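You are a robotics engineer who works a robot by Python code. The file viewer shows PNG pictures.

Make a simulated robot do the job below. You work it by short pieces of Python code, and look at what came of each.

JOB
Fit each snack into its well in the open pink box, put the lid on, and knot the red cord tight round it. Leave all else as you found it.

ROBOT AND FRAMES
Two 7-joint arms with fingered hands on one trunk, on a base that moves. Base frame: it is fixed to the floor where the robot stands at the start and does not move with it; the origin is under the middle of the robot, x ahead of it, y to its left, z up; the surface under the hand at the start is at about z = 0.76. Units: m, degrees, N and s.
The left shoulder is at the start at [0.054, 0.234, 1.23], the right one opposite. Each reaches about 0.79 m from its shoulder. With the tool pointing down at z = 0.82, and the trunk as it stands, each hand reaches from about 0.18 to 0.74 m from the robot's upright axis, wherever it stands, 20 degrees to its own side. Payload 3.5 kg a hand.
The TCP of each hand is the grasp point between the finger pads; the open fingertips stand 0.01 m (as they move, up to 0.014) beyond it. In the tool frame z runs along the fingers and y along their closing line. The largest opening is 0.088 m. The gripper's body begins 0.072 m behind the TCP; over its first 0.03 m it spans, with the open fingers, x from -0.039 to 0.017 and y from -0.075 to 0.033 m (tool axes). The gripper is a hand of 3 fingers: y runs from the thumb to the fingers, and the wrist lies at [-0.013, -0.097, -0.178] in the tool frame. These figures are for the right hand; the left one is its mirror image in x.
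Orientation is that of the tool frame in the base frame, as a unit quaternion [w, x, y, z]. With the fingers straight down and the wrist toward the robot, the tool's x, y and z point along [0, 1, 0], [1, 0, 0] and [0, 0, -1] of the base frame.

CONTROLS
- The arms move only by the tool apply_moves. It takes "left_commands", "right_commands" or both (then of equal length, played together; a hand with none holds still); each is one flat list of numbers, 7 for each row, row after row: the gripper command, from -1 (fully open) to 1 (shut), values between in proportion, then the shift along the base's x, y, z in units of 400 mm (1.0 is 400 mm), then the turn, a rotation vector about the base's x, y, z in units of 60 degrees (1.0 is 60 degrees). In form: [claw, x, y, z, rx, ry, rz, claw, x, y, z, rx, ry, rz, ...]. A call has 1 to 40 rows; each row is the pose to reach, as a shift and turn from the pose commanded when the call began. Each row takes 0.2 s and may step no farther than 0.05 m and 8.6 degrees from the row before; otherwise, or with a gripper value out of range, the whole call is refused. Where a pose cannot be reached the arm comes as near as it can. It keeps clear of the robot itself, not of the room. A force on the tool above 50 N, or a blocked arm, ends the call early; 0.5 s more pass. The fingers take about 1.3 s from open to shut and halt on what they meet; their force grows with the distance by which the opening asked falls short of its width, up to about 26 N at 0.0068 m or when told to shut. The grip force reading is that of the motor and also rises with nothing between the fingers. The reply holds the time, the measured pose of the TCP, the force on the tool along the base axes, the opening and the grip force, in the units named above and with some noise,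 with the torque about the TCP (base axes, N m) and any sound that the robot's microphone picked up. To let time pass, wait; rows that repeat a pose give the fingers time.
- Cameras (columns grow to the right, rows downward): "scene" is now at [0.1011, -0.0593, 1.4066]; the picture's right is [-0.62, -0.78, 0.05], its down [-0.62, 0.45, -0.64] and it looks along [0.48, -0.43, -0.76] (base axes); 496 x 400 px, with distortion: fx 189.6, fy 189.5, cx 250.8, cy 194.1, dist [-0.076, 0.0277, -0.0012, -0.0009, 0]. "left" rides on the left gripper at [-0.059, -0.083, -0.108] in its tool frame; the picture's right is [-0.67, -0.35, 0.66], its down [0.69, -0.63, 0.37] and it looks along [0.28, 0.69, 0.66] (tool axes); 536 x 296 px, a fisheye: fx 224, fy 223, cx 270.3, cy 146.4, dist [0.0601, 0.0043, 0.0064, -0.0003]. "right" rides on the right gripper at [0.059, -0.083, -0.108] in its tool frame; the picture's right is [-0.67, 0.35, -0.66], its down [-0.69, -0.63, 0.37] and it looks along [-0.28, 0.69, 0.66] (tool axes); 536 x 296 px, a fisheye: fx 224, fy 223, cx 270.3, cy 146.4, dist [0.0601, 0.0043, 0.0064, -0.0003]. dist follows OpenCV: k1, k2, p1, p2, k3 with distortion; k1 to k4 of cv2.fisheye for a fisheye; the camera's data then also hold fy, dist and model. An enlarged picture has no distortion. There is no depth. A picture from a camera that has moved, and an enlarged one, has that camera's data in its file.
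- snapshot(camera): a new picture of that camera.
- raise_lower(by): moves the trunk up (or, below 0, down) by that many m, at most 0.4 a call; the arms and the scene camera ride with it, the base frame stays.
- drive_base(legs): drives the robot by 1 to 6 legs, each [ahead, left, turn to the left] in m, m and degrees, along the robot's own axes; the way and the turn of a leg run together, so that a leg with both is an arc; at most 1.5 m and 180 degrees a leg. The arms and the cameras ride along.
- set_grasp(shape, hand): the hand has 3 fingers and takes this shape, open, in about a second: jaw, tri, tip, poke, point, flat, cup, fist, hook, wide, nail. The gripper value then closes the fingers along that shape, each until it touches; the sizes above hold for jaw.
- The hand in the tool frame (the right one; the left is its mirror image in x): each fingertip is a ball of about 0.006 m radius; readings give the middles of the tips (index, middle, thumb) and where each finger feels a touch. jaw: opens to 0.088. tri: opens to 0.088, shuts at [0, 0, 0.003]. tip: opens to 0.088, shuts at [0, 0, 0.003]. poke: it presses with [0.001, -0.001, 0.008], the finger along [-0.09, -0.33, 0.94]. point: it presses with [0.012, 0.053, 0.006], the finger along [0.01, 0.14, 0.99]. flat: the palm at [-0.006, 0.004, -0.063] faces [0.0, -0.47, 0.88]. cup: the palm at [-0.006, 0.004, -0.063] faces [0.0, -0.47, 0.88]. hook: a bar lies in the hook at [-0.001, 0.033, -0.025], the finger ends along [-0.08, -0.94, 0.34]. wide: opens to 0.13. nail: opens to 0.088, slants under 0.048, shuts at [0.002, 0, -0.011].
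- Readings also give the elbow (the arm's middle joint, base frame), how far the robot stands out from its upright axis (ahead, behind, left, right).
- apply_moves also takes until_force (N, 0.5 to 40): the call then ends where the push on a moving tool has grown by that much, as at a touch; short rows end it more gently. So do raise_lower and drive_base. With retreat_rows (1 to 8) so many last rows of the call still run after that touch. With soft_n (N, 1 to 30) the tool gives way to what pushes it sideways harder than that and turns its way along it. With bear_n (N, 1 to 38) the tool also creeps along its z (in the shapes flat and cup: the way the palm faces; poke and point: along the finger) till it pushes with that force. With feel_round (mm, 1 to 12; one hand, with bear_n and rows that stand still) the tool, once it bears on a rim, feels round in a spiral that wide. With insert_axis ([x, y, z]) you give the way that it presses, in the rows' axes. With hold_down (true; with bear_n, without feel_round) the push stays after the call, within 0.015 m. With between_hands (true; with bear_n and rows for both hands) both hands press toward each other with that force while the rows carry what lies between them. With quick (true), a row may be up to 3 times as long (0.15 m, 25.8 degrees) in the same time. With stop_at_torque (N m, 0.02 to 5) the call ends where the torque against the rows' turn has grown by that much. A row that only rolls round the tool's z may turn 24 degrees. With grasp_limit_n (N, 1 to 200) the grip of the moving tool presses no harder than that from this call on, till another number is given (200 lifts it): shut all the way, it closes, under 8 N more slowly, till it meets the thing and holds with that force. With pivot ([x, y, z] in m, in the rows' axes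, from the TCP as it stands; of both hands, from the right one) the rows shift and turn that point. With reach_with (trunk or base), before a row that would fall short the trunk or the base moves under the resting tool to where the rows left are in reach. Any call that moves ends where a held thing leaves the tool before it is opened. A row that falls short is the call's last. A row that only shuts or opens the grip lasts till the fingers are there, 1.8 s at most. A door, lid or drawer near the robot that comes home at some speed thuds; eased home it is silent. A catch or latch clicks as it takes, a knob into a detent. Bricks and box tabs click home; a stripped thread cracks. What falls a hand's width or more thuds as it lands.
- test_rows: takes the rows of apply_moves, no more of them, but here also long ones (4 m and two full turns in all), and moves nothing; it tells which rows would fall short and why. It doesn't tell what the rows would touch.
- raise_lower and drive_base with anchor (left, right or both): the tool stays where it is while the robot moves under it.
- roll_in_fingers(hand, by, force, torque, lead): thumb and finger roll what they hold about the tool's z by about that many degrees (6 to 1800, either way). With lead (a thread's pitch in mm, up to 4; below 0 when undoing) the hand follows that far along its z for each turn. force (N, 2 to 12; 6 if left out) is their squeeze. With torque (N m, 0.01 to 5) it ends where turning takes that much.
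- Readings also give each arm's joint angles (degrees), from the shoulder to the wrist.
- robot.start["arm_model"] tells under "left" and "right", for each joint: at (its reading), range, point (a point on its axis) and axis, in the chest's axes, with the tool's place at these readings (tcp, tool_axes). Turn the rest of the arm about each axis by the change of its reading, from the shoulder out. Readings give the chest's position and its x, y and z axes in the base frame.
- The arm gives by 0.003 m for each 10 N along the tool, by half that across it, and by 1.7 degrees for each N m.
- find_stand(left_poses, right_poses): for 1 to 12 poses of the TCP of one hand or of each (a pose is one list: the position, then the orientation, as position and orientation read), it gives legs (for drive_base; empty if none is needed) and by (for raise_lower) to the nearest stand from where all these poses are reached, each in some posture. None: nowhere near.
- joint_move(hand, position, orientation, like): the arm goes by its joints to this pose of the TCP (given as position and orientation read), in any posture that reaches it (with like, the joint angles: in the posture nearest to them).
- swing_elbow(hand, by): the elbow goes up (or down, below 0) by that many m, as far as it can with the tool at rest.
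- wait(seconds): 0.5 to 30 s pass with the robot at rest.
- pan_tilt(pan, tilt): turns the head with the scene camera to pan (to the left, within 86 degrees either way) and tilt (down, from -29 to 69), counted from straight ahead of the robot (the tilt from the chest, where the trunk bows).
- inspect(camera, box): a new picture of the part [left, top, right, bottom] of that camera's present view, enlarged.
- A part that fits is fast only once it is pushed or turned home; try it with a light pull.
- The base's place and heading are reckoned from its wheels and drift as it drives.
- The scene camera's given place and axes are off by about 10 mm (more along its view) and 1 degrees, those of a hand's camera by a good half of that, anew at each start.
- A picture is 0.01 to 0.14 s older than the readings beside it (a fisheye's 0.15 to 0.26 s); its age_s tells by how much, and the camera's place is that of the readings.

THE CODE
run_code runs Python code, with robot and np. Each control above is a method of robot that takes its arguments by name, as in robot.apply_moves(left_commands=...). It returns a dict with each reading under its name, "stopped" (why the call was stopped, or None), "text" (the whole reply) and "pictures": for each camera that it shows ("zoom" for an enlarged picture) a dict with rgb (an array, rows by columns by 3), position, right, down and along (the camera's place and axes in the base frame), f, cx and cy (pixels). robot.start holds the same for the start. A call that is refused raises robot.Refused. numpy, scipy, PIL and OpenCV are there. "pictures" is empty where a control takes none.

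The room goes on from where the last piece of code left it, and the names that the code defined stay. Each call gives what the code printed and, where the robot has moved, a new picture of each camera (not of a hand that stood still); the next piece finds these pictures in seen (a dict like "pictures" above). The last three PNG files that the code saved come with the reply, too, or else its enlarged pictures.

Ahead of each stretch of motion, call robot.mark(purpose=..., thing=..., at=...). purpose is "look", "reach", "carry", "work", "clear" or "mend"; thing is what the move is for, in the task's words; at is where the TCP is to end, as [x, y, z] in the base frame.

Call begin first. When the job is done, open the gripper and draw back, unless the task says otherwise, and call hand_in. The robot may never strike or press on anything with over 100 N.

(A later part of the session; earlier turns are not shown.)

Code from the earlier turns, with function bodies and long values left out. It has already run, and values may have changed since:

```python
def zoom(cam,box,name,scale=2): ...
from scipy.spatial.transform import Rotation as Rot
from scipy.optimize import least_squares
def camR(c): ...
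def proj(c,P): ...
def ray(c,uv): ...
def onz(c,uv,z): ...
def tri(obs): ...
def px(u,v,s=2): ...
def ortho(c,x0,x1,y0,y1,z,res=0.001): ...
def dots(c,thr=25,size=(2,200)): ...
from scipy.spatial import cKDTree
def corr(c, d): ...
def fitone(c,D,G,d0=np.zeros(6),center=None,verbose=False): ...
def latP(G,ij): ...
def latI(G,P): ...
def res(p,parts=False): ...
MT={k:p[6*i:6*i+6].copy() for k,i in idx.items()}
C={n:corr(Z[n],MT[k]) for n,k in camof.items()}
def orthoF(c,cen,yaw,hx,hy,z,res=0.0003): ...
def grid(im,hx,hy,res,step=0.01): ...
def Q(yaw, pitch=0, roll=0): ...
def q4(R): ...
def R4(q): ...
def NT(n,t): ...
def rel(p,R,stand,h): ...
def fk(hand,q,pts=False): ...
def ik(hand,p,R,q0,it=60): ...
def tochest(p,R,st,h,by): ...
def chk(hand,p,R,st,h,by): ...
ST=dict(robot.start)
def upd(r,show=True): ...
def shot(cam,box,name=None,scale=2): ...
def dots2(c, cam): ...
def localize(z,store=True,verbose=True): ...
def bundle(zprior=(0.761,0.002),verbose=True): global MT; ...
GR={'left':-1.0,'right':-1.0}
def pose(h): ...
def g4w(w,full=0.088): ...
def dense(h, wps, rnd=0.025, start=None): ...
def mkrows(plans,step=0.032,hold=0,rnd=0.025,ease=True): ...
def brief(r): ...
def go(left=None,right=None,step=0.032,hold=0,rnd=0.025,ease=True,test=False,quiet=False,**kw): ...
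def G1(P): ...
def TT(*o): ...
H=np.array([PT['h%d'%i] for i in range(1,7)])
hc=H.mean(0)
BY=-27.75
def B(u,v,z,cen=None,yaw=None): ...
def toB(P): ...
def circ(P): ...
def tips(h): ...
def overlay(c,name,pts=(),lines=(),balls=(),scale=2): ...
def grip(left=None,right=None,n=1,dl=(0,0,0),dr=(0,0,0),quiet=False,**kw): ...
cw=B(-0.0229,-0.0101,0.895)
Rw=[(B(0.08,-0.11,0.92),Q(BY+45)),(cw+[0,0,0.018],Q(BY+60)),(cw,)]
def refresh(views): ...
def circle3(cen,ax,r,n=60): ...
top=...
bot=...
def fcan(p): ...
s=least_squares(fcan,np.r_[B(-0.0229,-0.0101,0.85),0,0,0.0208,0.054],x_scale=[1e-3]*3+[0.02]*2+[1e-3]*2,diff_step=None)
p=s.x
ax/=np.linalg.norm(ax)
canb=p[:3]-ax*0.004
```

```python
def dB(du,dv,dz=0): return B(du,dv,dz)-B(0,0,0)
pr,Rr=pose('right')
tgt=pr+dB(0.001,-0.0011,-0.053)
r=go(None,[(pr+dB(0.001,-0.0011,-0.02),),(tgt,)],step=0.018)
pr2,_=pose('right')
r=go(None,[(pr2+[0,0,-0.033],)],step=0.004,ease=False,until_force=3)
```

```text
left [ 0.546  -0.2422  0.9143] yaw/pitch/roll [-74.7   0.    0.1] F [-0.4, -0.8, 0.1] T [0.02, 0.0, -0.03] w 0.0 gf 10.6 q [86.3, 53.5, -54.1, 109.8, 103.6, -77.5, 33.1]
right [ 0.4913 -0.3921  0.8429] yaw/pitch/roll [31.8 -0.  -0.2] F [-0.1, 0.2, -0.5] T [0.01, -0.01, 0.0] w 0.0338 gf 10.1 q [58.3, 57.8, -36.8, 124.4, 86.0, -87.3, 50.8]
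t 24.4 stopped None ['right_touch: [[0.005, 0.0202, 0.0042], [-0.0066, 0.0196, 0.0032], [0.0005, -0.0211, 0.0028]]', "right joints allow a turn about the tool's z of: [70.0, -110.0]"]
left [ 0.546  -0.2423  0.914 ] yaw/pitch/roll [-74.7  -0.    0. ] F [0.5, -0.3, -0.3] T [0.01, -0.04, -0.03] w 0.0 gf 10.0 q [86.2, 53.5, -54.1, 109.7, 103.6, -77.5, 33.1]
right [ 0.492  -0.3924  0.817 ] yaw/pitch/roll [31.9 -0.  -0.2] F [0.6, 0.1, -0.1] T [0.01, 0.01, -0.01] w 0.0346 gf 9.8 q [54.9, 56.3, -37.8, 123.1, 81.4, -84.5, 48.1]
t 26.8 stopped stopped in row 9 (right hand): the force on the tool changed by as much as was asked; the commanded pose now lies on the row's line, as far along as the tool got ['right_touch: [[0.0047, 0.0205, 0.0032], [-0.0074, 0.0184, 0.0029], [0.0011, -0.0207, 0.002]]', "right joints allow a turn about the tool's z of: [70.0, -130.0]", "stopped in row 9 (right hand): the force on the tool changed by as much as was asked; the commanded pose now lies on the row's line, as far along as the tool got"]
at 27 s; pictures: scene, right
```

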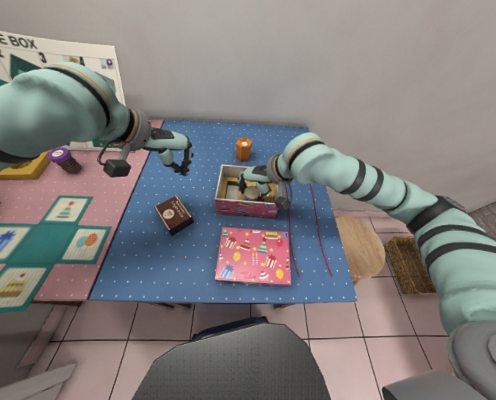

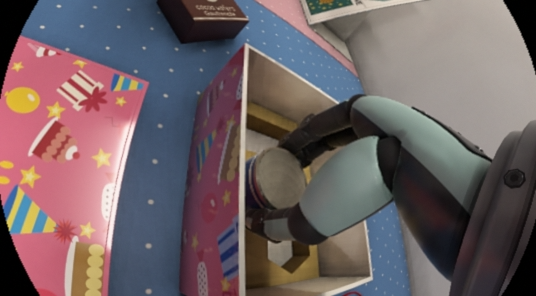

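```python
robot.mark(purpose='clear',thing='can',at=[float(x) for x in B(-0.0229,-0.0101,0.87)])
r=grip(right=g4w(0.05),quiet=True); print(ST['right_gripper_width'],ST['right_force'])
pr,_=pose('right'); Rh=Q(BY+16.9); hg=np.r_[hc[:2],0.815]+Rh.apply([0.0015,0,0])
Rw=[(pr+[0,0,0.06],),(hg+[-0.03,0.01,0.07],Rh,g4w(0.066)),(hg+[0,0,0.035],),(hg,)]
go(None,Rw,test=True)
robot.mark(purpose='reach',thing='toffee box',at=[float(x) for x in hg])
r=go(None,Rw,step=0.028)
refresh([('i1','scene',[130,115,350,305],[205,120,305,222]),('i2','right',[40,0,330,296],[130,60,370,290])])
print(hg)
for n in ['i1','i2']: overlay(C[n],n,balls=tips('right'),lines=[circle3(B(-0.0229,-0.0101,0.8275),[0,0,1],0.021),np.r_[H,H[:1]]])
```

```text
0.05 [0.2, 0.0, -1.1]
14 rows: every row is in reach
right fingertips at the last pose, as now bent (base frame): [[0.714, -0.453, 0.811], [0.711, -0.466, 0.812], [0.651, -0.446, 0.812]]
left [ 0.5462 -0.2419  0.9141] yaw/pitch/roll [-74.7  -0.    0. ] F [1.0, -0.7, 0.3] T [0.0, -0.03, -0.02] w 0.0 gf 10.2 q [86.5, 53.6, -54.0, 110.0, 103.7, -77.6, 33.4]
right [ 0.6824 -0.4509  0.8142] yaw/pitch/roll [-10.9   0.1  -0.1] F [-0.3, 0.2, -0.4] T [-0.03, 0.02, 0.04] w 0.0673 gf 0.0 q [75.7, 39.6, -46.8, 78.2, 66.2, -87.5, 72.8]
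t 31.4 stopped None ["right joints allow a turn about the tool's z of: [80.0, -80.0]"]
scene dots 244 230 rms 0.15 shift [-0.0009  0.    ]
right dots 127 126 rms 0.25 shift [ 0.0011 -0.0018]
[ 0.6824 -0.4515  0.815 ]
at 31 s; pictures: scene, right, i1.png, i2.png
```

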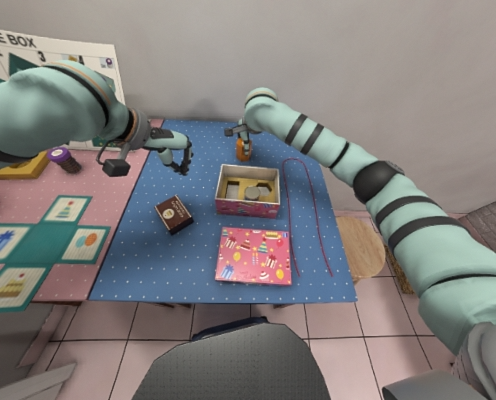

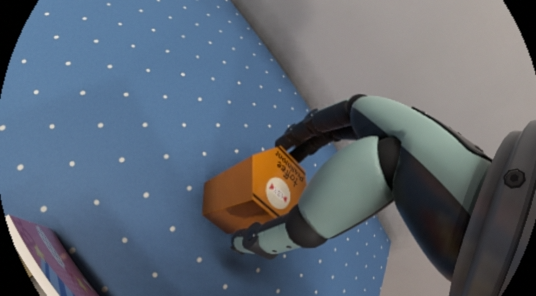

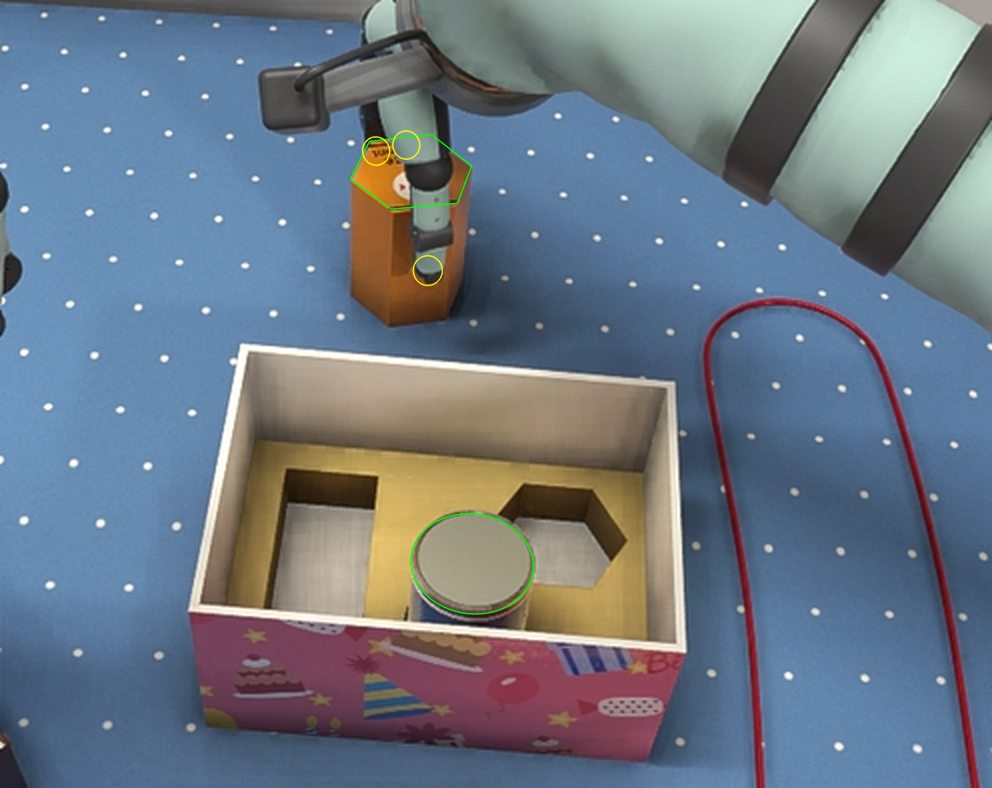

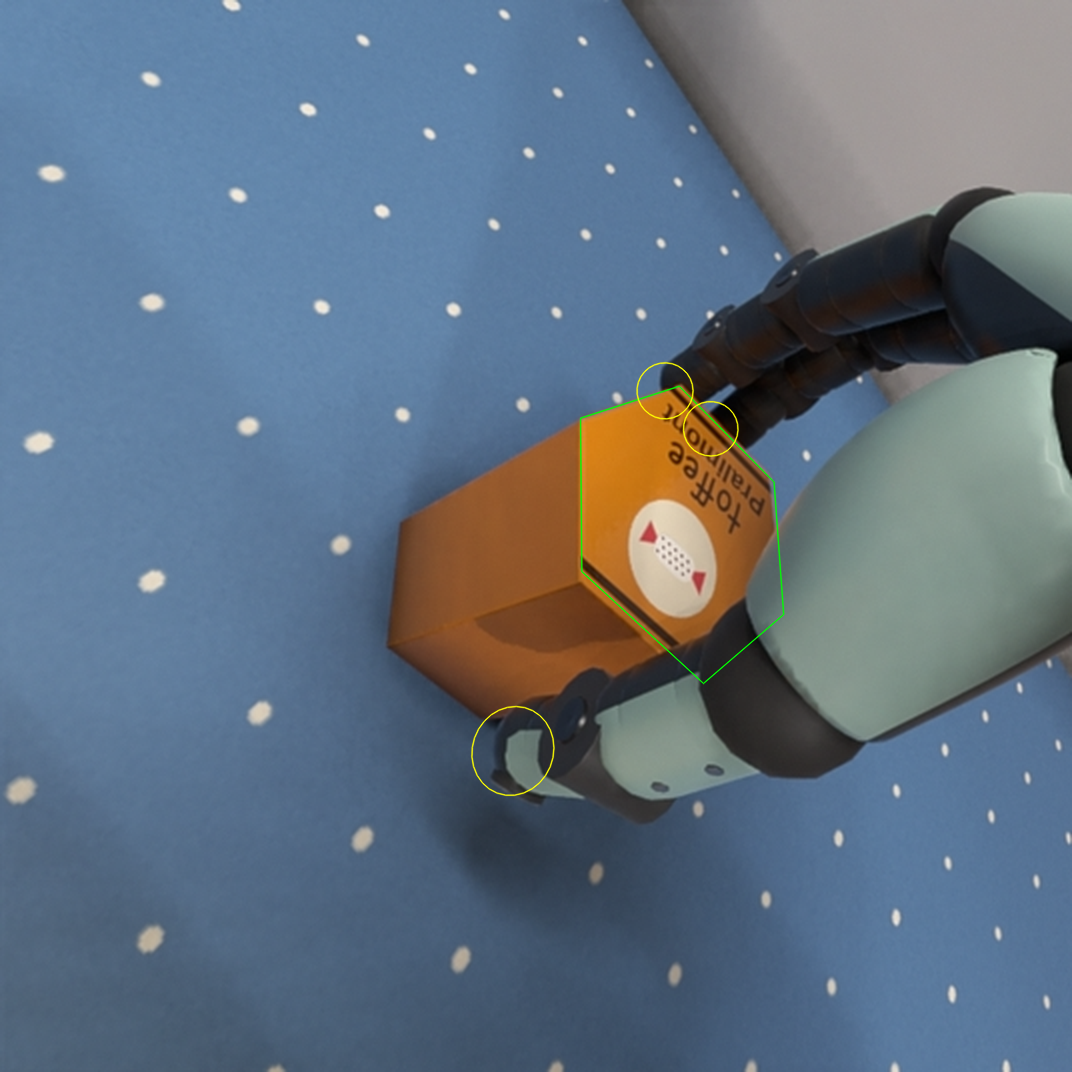

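```python
r=grip(right=1,n=1,grasp_limit_n=8); print(ST['right_fingertips'])
i2=shot('right',[130,60,370,290],'j1')
robot.mark(purpose='carry',thing='toffee box',at=[float(x) for x in B(0.0218,-0.0431,0.832)])
pr,_=pose('right')
r=go(None,[(pr+[0,0,0.02],)],step=0.008); print(ST['right_fingertips'])
i2=shot('right',[130,60,370,290],'j2')
```

```text
left [ 0.5462 -0.2419  0.914 ] yaw/pitch/roll [-74.7  -0.    0. ] F [-0.2, 0.6, -1.3] T [-0.03, 0.0, 0.0] w 0.0 gf 10.0 q [86.4, 53.6, -54.0, 110.0, 103.7, -77.6, 33.4]
right [ 0.6823 -0.4508  0.8141] yaw/pitch/roll [-10.7   0.   -0.2] F [0.2, 0.7, 0.5] T [-0.01, 0.0, -0.05] w 0.0405 gf 8.3 q [75.7, 39.6, -46.8, 78.3, 66.2, -87.5, 72.8]
t 33.1 stopped None ['left_mean force: [-0.04, -0.19, -0.13]', 'right_mean force: [0.19, -0.06, 0.33]', 'right_touch: [[0.0046, 0.0196, 0.0031], [-0.0087, 0.0206, 0.0031], [-0.0003, -0.0246, 0.0022]]', "right joints allow a turn about the tool's z of: [80.0, -80.0]"]
[[0.005, 0.0246, 0.0026], [-0.0093, 0.0249, 0.0028], [0.0007, -0.0294, 0.003]]
left [ 0.5462 -0.242   0.9141] yaw/pitch/roll [-74.7  -0.    0. ] F [0.0, 1.1, 0.1] T [-0.01, 0.01, 0.0] w 0.0 gf 9.6 q [86.5, 53.6, -54.0, 110.0, 103.7, -77.6, 33.4]
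right [ 0.6826 -0.4517  0.8332] yaw/pitch/roll [-10.9   0.2  -0.1] F [-0.5, 0.2, -0.7] T [0.0, 0.01, 0.02] w 0.0386 gf 7.4 q [77.2, 40.3, -45.9, 79.1, 68.4, -90.2, 73.4]
t 34.3 stopped None ['right_touch: [[0.0051, 0.0203, 0.0023], [-0.0087, 0.019, 0.004], [-0.0006, -0.0253, 0.0031]]', "right joints allow a turn about the tool's z of: [80.0, -80.0]"]
[[0.0059, 0.024, 0.0026], [-0.0094, 0.0236, 0.003], [0.0007, -0.0294, 0.003]]
at 34 s; pictures: scene, right, j1.png, j2.png
```

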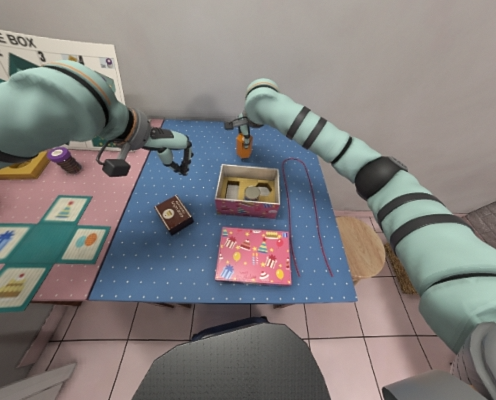

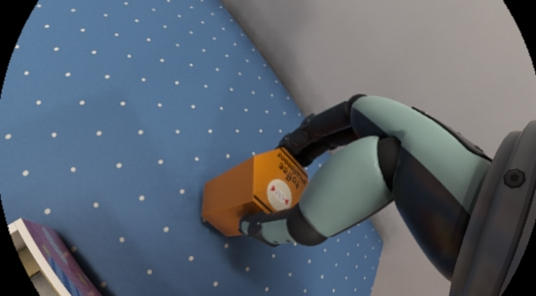

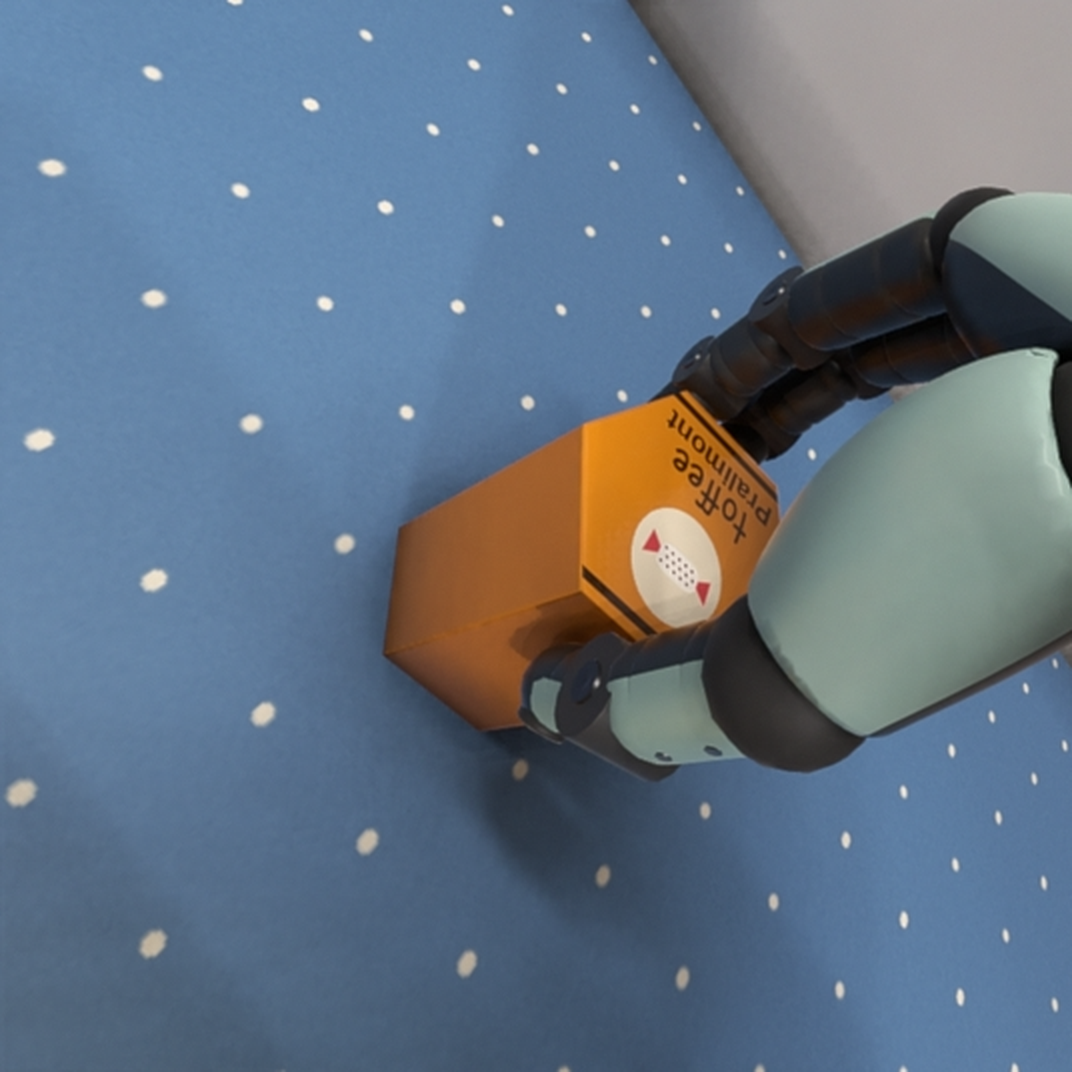

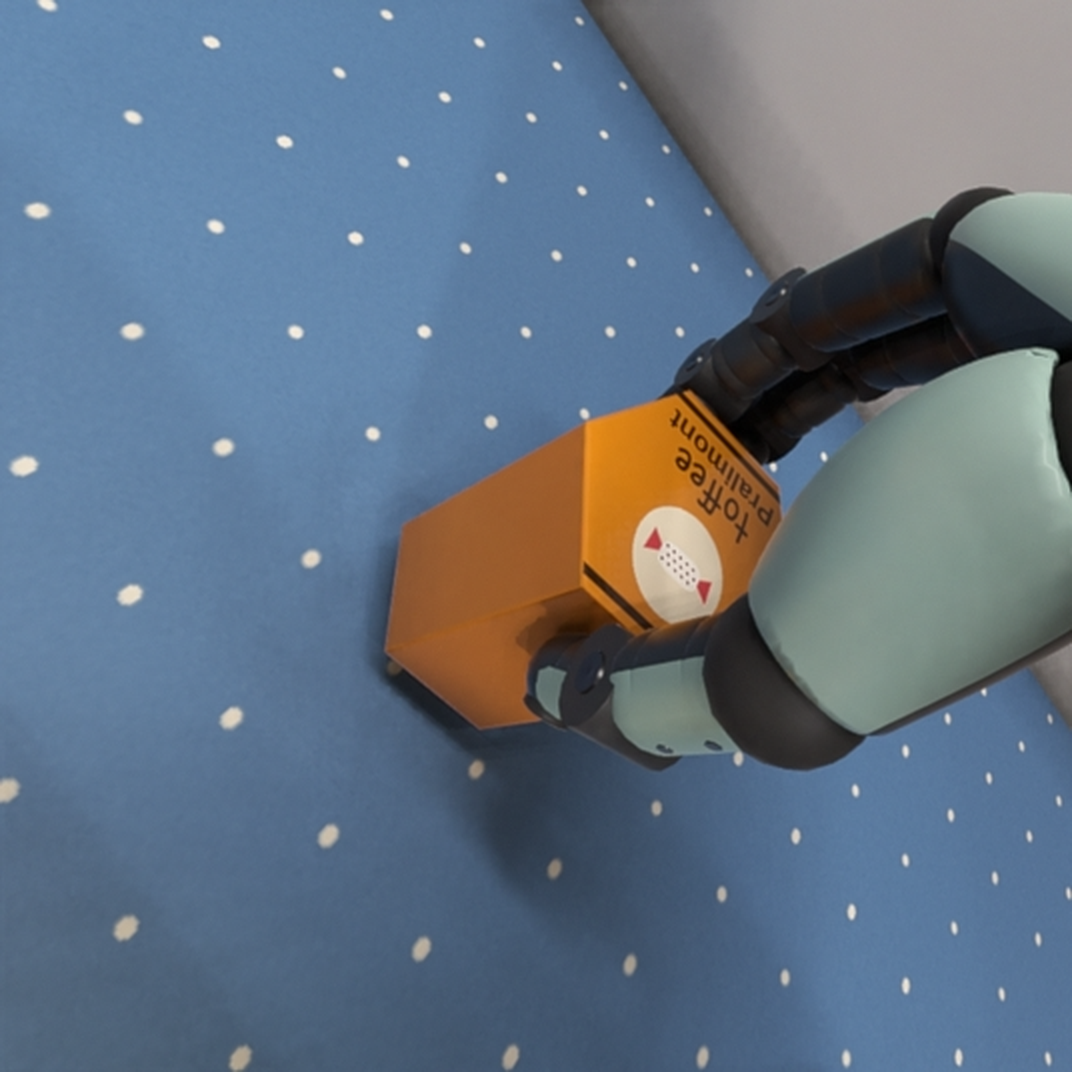

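```python
pr,_=pose('right'); Rt=Q(BY+60); hw=B(0.0218,-0.0431,0.897)-Rt.apply([-0.0015,-0.0024,0])
Rw=[(pr+[-0.02,0,0.08],),(hw+[0,0,0.014],Rt),(hw,)]
r=go(None,Rw,step=0.024)
def hexpts(c,R,rad): 
    a=np.radians(30+60*np.arange(7)); return c+R.apply(np.c_[rad*np.cos(a),rad*np.sin(a),0*a])
wellH=hexpts(B(0.0218,-0.0431,0.789),Rot.from_euler('z',BY,degrees=True),0.0272)
refresh([('i1','scene',[130,115,350,305],[218,145,303,213]),('i2','right',[60,20,330,296],[160,120,320,280]),('i3','left',[200,10,460,296],[245,0,365,120])])
for n in ['i1','i2','i3']: overlay(C[n],n,lines=[wellH])
```

```text
left [ 0.5461 -0.2424  0.9141] yaw/pitch/roll [-74.7  -0.    0. ] F [-0.4, 0.6, 0.4] T [0.02, -0.02, 0.02] w 0.0 gf 9.9 q [86.4, 53.6, -54.0, 109.9, 103.7, -77.6, 33.3]
right [ 0.5155 -0.4395  0.8975] yaw/pitch/roll [32.   0.1  0.6] F [0.2, -0.9, -0.7] T [0.01, 0.0, -0.02] w 0.0382 gf 8.0 q [62.2, 62.4, -29.3, 116.7, 100.2, -90.0, 42.1]
t 37.9 stopped None ['right_touch: [[0.0057, 0.0204, 0.0023], [-0.0088, 0.0197, 0.0032], [-0.0009, -0.025, 0.003]]', "right joints allow a turn about the tool's z of: [90.0, -90.0]"]
scene dots 254 237 rms 0.14 shift [-0.0009  0.    ]
right dots 124 124 rms 0.18 shift [0.0011 0.0011]
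left dots 147 146 rms 0.19 shift [-0.0014  0.0009]
at 38 s; pictures: scene, right, i1.png, i2.png, i3.png
```

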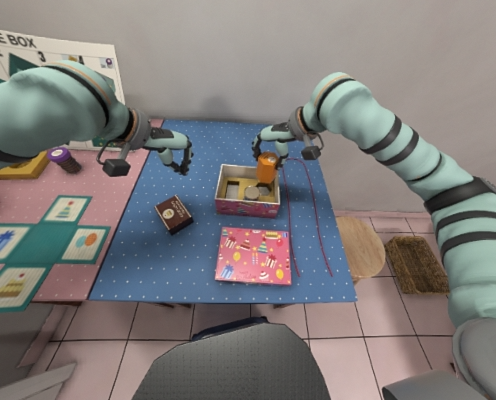

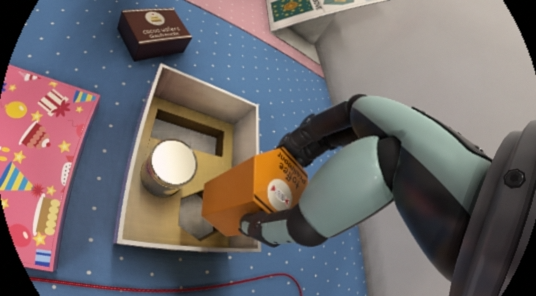

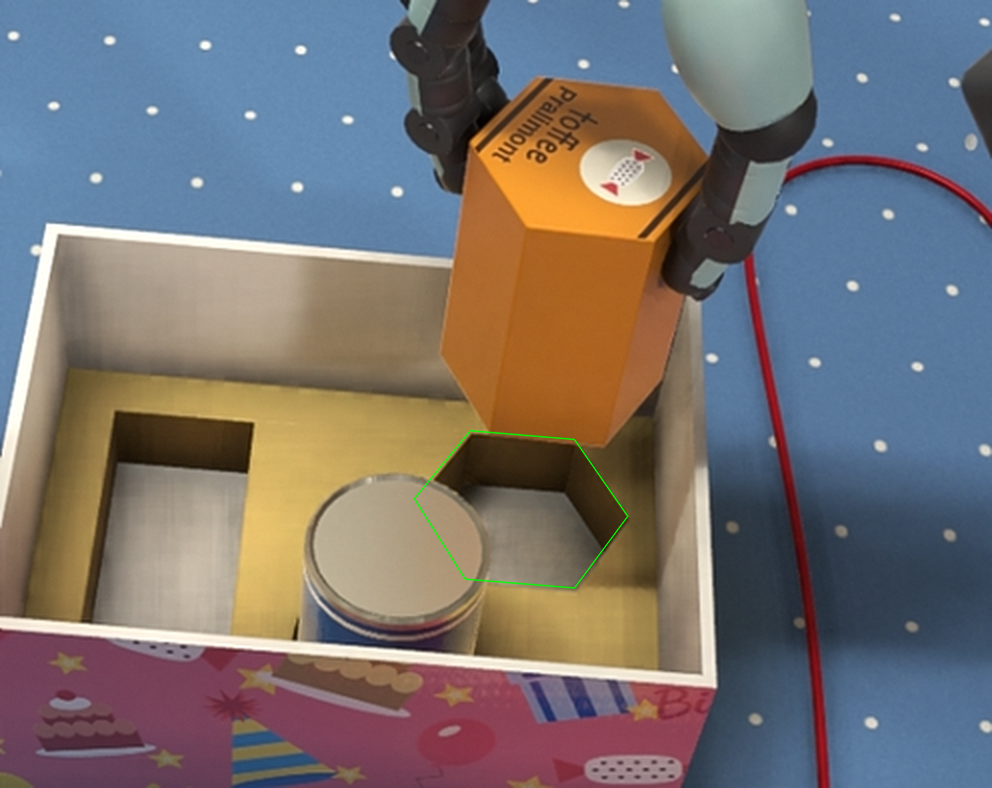

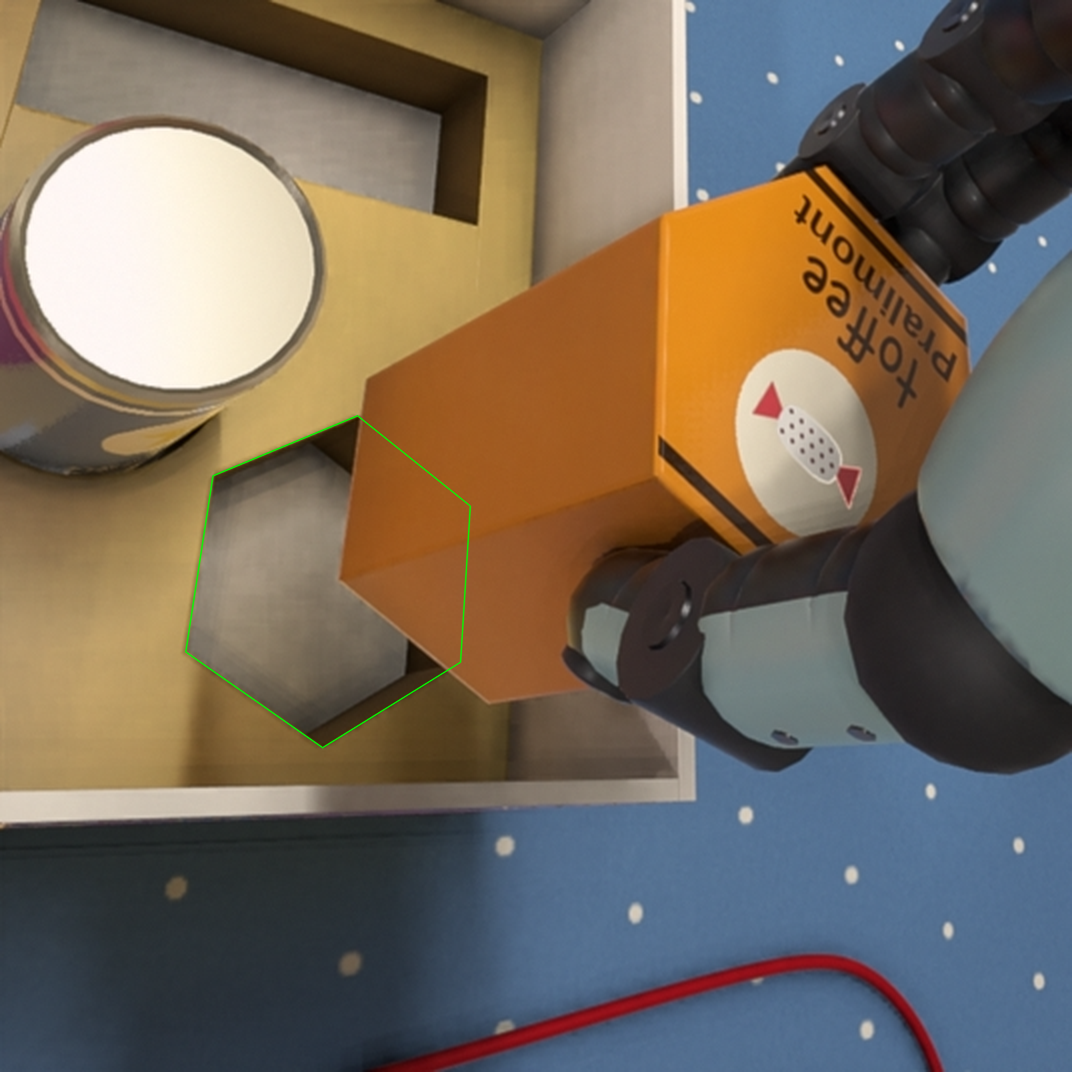

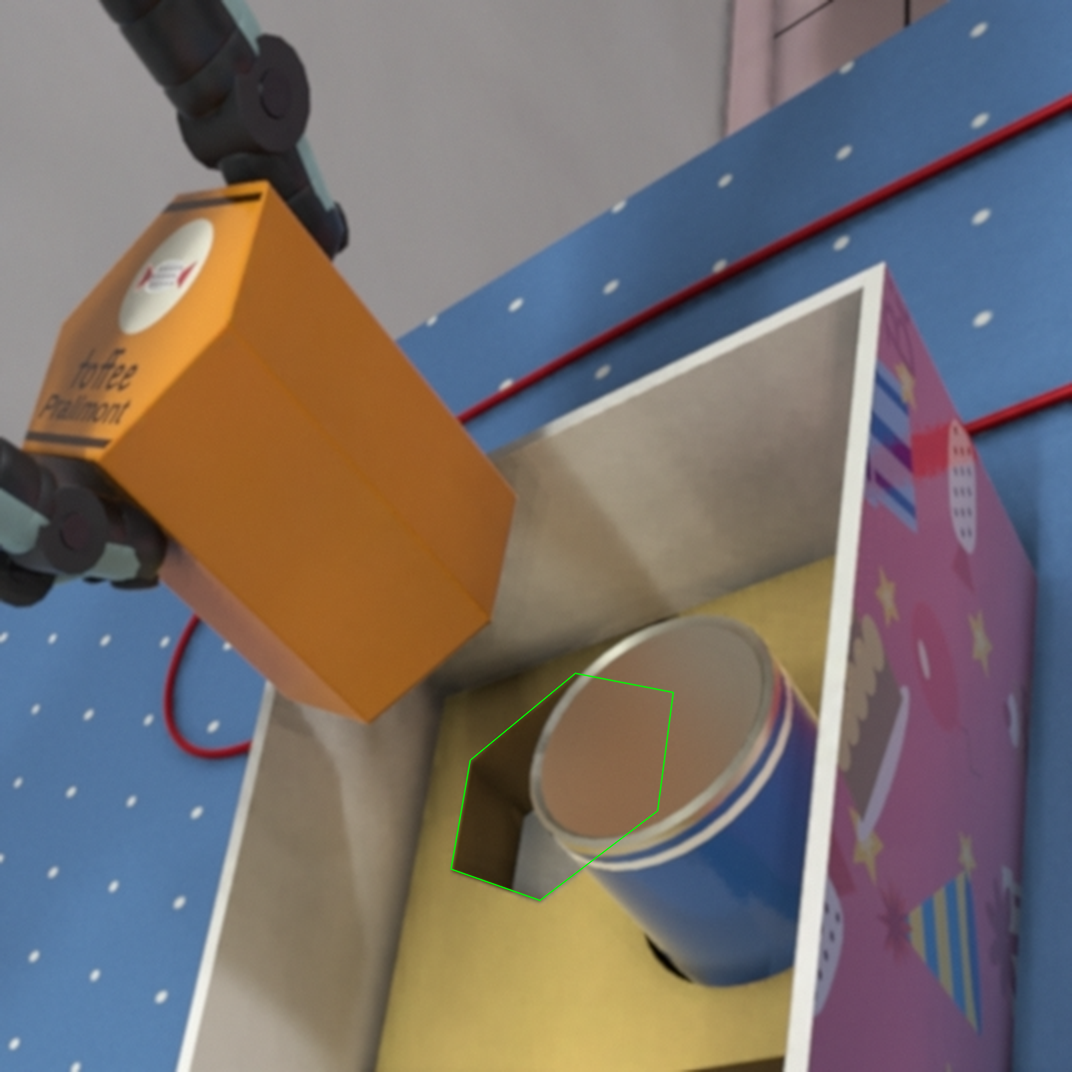

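```python
ob=[('i1',30,1,541,76),('i1',90,1,470,145),('i1',150,1,526,229),('i1',210,1,651,241),('i1',330,1,659,90),('i1',90,0,440,354),('i1',150,0,490,433),('i1',210,0,604,447),
('i2',90,1,824,164),('i2',150,1,664,214),('i2',210,1,657,477),('i2',150,0,367,379),('i2',210,0,340,579),('i2',270,0,490,703),
('i3',210,1,269,182),('i3',150,1,229,330),('i3',90,1,101,462),('i3',210,0,517,497),('i3',150,0,490,622),('i3',90,0,370,722)]
def fh(p):
    R=Rot.from_rotvec(p[3:6])*Rot.from_euler('z',BY,degrees=True); r=[]
    for n,a,t,u,v in ob:
        P=p[:3]+R.apply([p[6]*np.cos(np.radians(a)),p[6]*np.sin(np.radians(a)),t*p[7]]); d=np.linalg.norm(P-C[n]['position'])
        r+=list((proj(C[n],P)[0]-px(u,v))*d/C[n]['f']*1000)
    return np.array(r)
s=least_squares(fh,np.r_[B(0.0218,-0.0431,0.846),0,0,0,0.0255,0.066],x_scale=0.01); p=s.x
print(p,np.degrees(p[3:6]),toB(p[:3]),'res mm',np.abs(s.fun).mean(),np.abs(s.fun).max())
hexfit=p.copy()
```

```text
[ 0.5146 -0.441   0.8467  0.0044  0.009  -0.0463  0.0257  0.0656] [ 0.2519  0.5176 -2.6547] [[ 0.0202 -0.0429  0.8467]] res mm 0.43038290908829485 1.1236821976549418
at 38 s; pictures: none, as the robot has not moved
```

```python
pr,Rr=pose('right'); dR=Rot.from_rotvec(-hexfit[3:6])
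def tcpfor(bottom): return bottom+dR.apply(pr-hexfit[:3])
r=go(None,[(tcpfor(B(0.0218,-0.0431,0.83)),dR*Rr),(tcpfor(B(0.0218,-0.0431,0.796)),)],step=0.018)
p2,_=pose('right'); t=tcpfor(B(0.0218,-0.0431,0.777)); print(t)
r=go(None,[(np.r_[p2[:2],t[2]],)],step=0.004,ease=False,until_force=3)
overlay(corr(shot('right',[130,60,370,290]),MT['right']),'j1')
```

```text
left [ 0.5461 -0.2424  0.9141] yaw/pitch/roll [-74.7  -0.    0. ] F [0.5, -0.4, 0.2] T [-0.01, 0.0, -0.04] w 0.0 gf 9.9 q [86.4, 53.6, -54.0, 109.9, 103.7, -77.6, 33.3]
right [ 0.5174 -0.4401  0.8481] yaw/pitch/roll [34.7  0.1 -0.5] F [-0.4, -0.4, 0.0] T [-0.01, 0.02, 0.0] w 0.0382 gf 7.6 q [55.5, 59.5, -30.0, 115.8, 93.1, -85.1, 34.5]
t 39.1 stopped None ['right_touch: [[0.005, 0.0192, 0.0024], [-0.0101, 0.0203, 0.0031], [-0.0021, -0.025, 0.0027]]', "right joints allow a turn about the tool's z of: [90.0, -100.0]"]
[ 0.5163 -0.4402  0.8278]
left [ 0.546  -0.2423  0.9141] yaw/pitch/roll [-74.7  -0.    0. ] F [0.1, 0.1, 0.3] T [-0.01, 0.02, 0.0] w 0.0 gf 10.2 q [86.1, 53.4, -54.1, 109.7, 103.5, -77.4, 33.1]
right [ 0.5164 -0.4397  0.839 ] yaw/pitch/roll [34.7  0.1 -0.5] F [-0.4, -0.6, -0.8] T [0.01, 0.0, 0.01] w 0.0382 gf 8.4 q [53.5, 57.9, -29.3, 115.4, 91.5, -85.1, 33.4]
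t 40.5 stopped stopped in row 5 (right hand): the force on the tool changed by as much as was asked; the commanded pose now lies on the row's line, as far along as the tool got ['right_touch: [[0.005, 0.0198, 0.0034], [-0.0092, 0.0206, 0.0024], [0.0006, -0.0257, 0.0023]]', "right joints allow a turn about the tool's z of: [90.0, -100.0]", "stopped in row 5 (right hand): the force on the tool changed by as much as was asked; the commanded pose now lies on the row's line, as far along as the tool got"]
at 41 s; pictures: scene, right, j1.png
```

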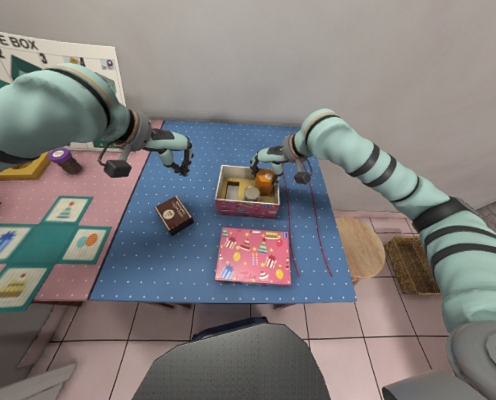

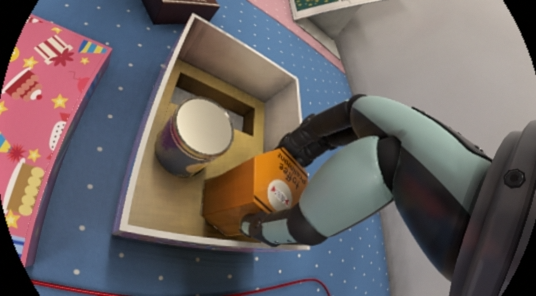

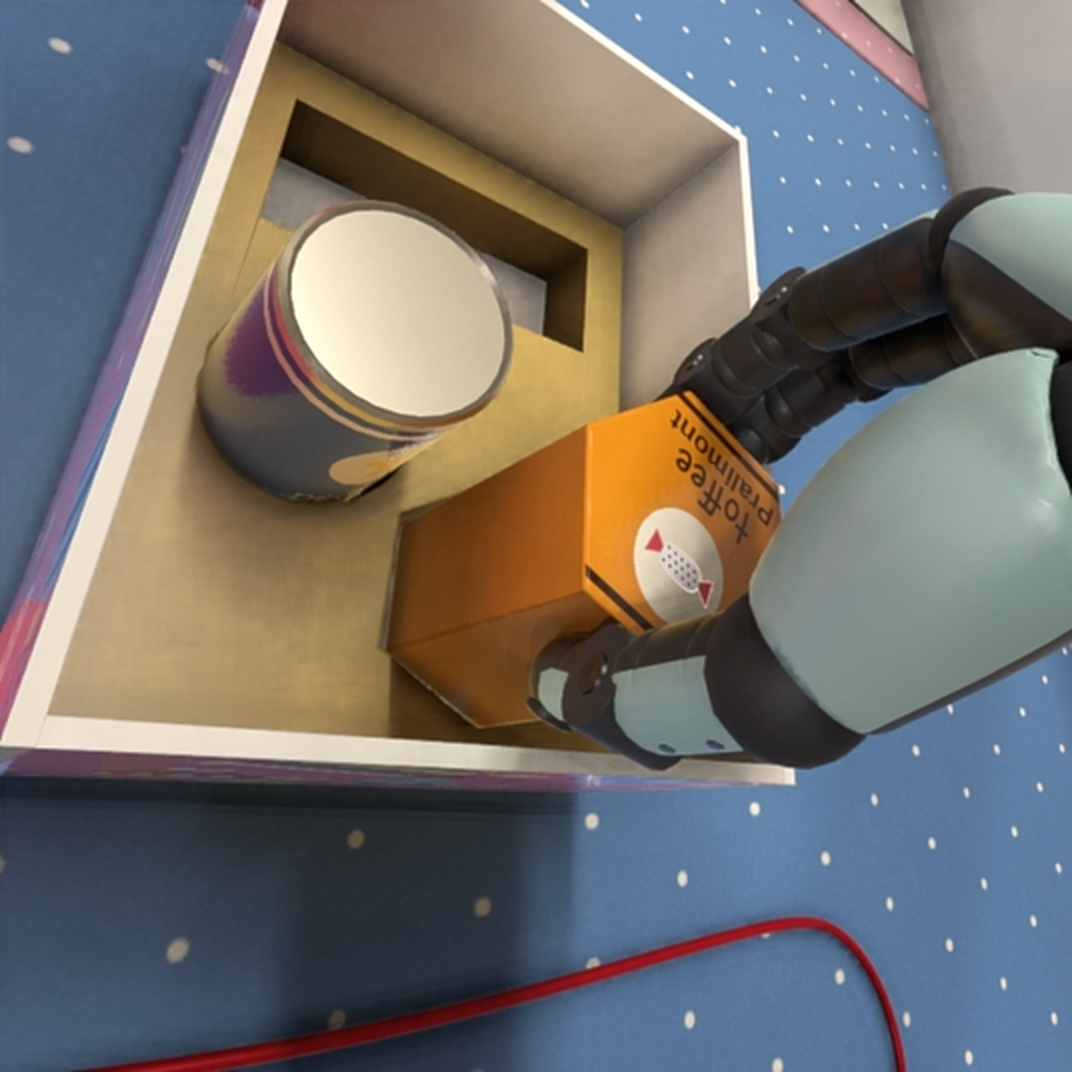

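```python
refresh([('i1','scene',[130,115,350,305],[222,150,307,218]),('i2','right',[30,20,330,296],[180,155,275,250]),('i3','left',[200,10,460,296],[255,20,365,130])])
overlay(C['i1'],'i1',lines=[wellH]); overlay(C['i2'],'i2',lines=[wellH]); overlay(C['i3'],'i3',lines=[wellH])
```

```text
scene dots 249 241 rms 0.16 shift [-0.001  0.   ]
right dots 102 100 rms 0.2 shift [-0.0024 -0.0013]
left dots 141 141 rms 0.19 shift [-0.0014  0.001 ]
at 41 s; pictures: i1.png, i2.png, i3.png
```

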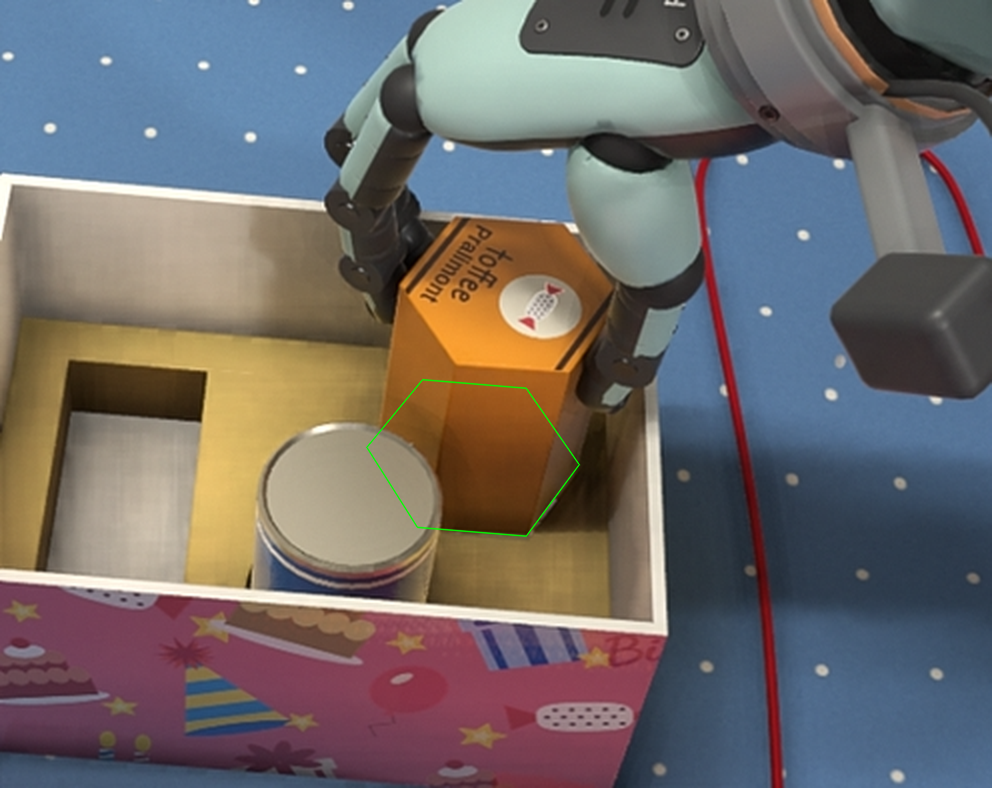

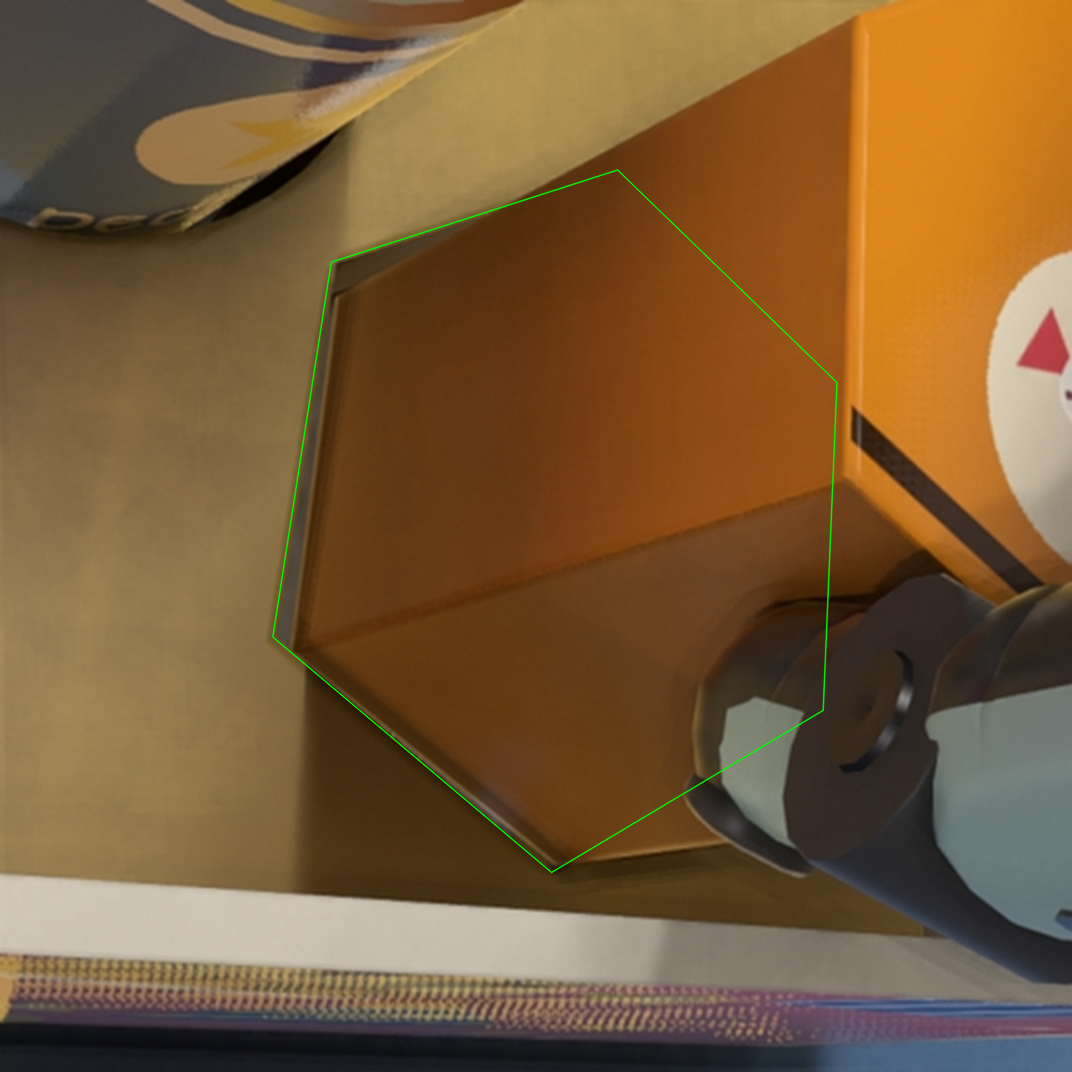

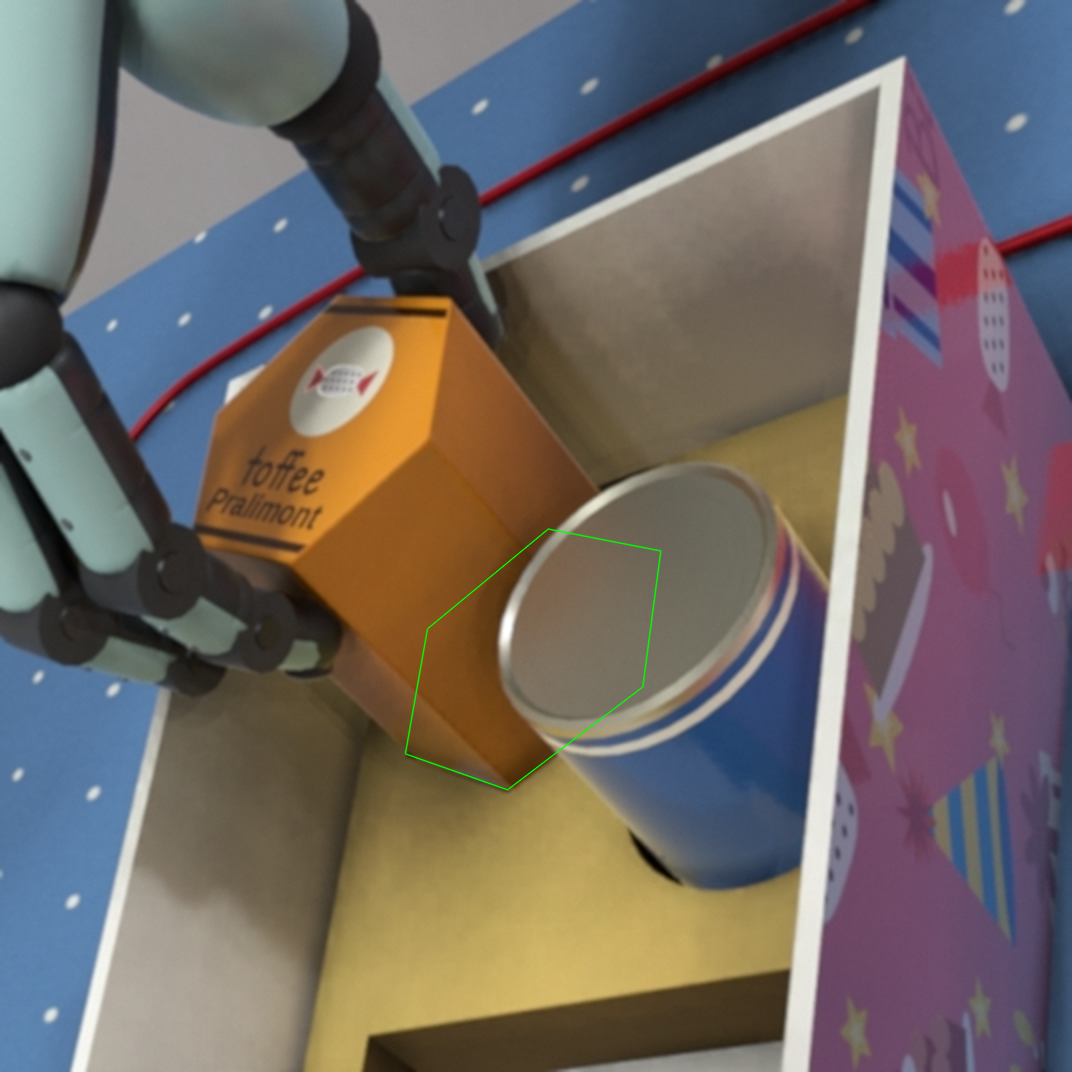

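```python
for zz in (0.789,0.787):
  q=toB(onz(C['i2'],[px(335,296),px(294,650),px(562,866)],zz))[:,:2]
  a=np.radians([150,210,270]); m=0.0257*np.c_[np.cos(a),np.sin(a)]
  s=least_squares(lambda p:(p[:2]+m@np.array([[np.cos(p[2]),np.sin(p[2])],[-np.sin(p[2]),np.cos(p[2])]])-q).ravel(),[0.02,-0.04,0]); print(q,s.x,np.degrees(s.x[2]),s.fun)
ob=[('i1',30,1,455,217),('i1',90,1,398,287),('i1',150,1,456,365),('i1',210,1,571,373),('i1',330,1,564,225),('i1',210,0,531,531),
('i2',150,1,858,15),('i2',210,1,848,478),('i2',150,0,335,296),('i2',210,0,294,650),('i2',270,0,562,866),
('i3',210,1,454,298),('i3',150,1,431,440),('i3',90,1,297,565),('i3',90,0,512,785),('i3',270,1,335,295)]
s=least_squares(fh,np.r_[B(0.0218,-0.0431,0.79),0,0,0,0.0255,0.066],x_scale=0.01); p=s.x
print(p,np.degrees(p[3:6]),toB(p[:3]),'res mm',np.abs(s.fun).mean(),np.abs(s.fun).max())
```

```text
[[-0.001  -0.032 ]
 [-0.0001 -0.0574]
 [ 0.0226 -0.0698]] [ 0.0217 -0.044   0.0332] 1.9048573161926692 [ 0.0001  0.0001 -0.     -0.0002 -0.0001  0.0001]
[[-0.0002 -0.0313]
 [ 0.0008 -0.057 ]
 [ 0.0238 -0.0696]] [ 0.0227 -0.0436  0.0332] 1.9045112630036187 [ 0.0002 -0.0002  0.0001 -0.0002 -0.0003  0.0003]
[ 0.5162 -0.4431  0.7878  0.0026  0.0014  0.0284  0.026   0.0634] [0.1512 0.08   1.6263] [[ 0.0226 -0.044   0.7878]] res mm 0.3620923813478836 0.9355192760286255
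at 41 s; pictures: none, as the robot has not moved
```

```python
def rows(h,L,**kw):
    # L: list of (grip, shift xyz, rotvec deg) relative to the commanded pose
    a=[]
    for g,d,w in L: a+=[float(GR[h] if g is None else g)]+[float(x)/0.4 for x in d]+[float(x)/60 for x in w]
    r=upd(robot.apply_moves(**{h+'_commands':a},**kw),False); GR[h]=a[-7]; brief(r); return r
d=dB(-0.0008,0.0009); w=(0,0,-1.8)
r=rows('right',[(None,d+[0,0,0.0012],w),(None,d+[0,0,0.0012],w)]+[(None,d+[0,0,-z],w) for z in (0.001,0.004,0.007,0.010,0.012)],until_force=3.5)
overlay(corr(shot('right',[130,60,370,290]),MT['right']),'j1')
```

```text
left [ 0.5449 -0.2423  0.9154] yaw/pitch/roll [-74.7  -0.    0. ] F [0.1, -0.2, 0.5] T [0.02, -0.05, -0.03] w 0.0 gf 9.4 q [86.2, 53.4, -54.1, 109.7, 103.6, -77.4, 33.1]
right [ 0.5184 -0.4388  0.8276] yaw/pitch/roll [33.2  0.  -0.3] F [-0.1, -0.4, -0.3] T [0.0, 0.04, -0.02] w 0.0382 gf 8.8 q [52.4, 57.2, -30.0, 115.6, 88.6, -84.2, 34.8]
t 42.4 stopped None ['right_touch: [[0.0045, 0.0196, 0.0031], [-0.0087, 0.0202, 0.0025], [0.0006, -0.0245, 0.0031]]', "right joints allow a turn about the tool's z of: [80.0, -110.0]"]
at 42 s; pictures: scene, right, j1.png
```

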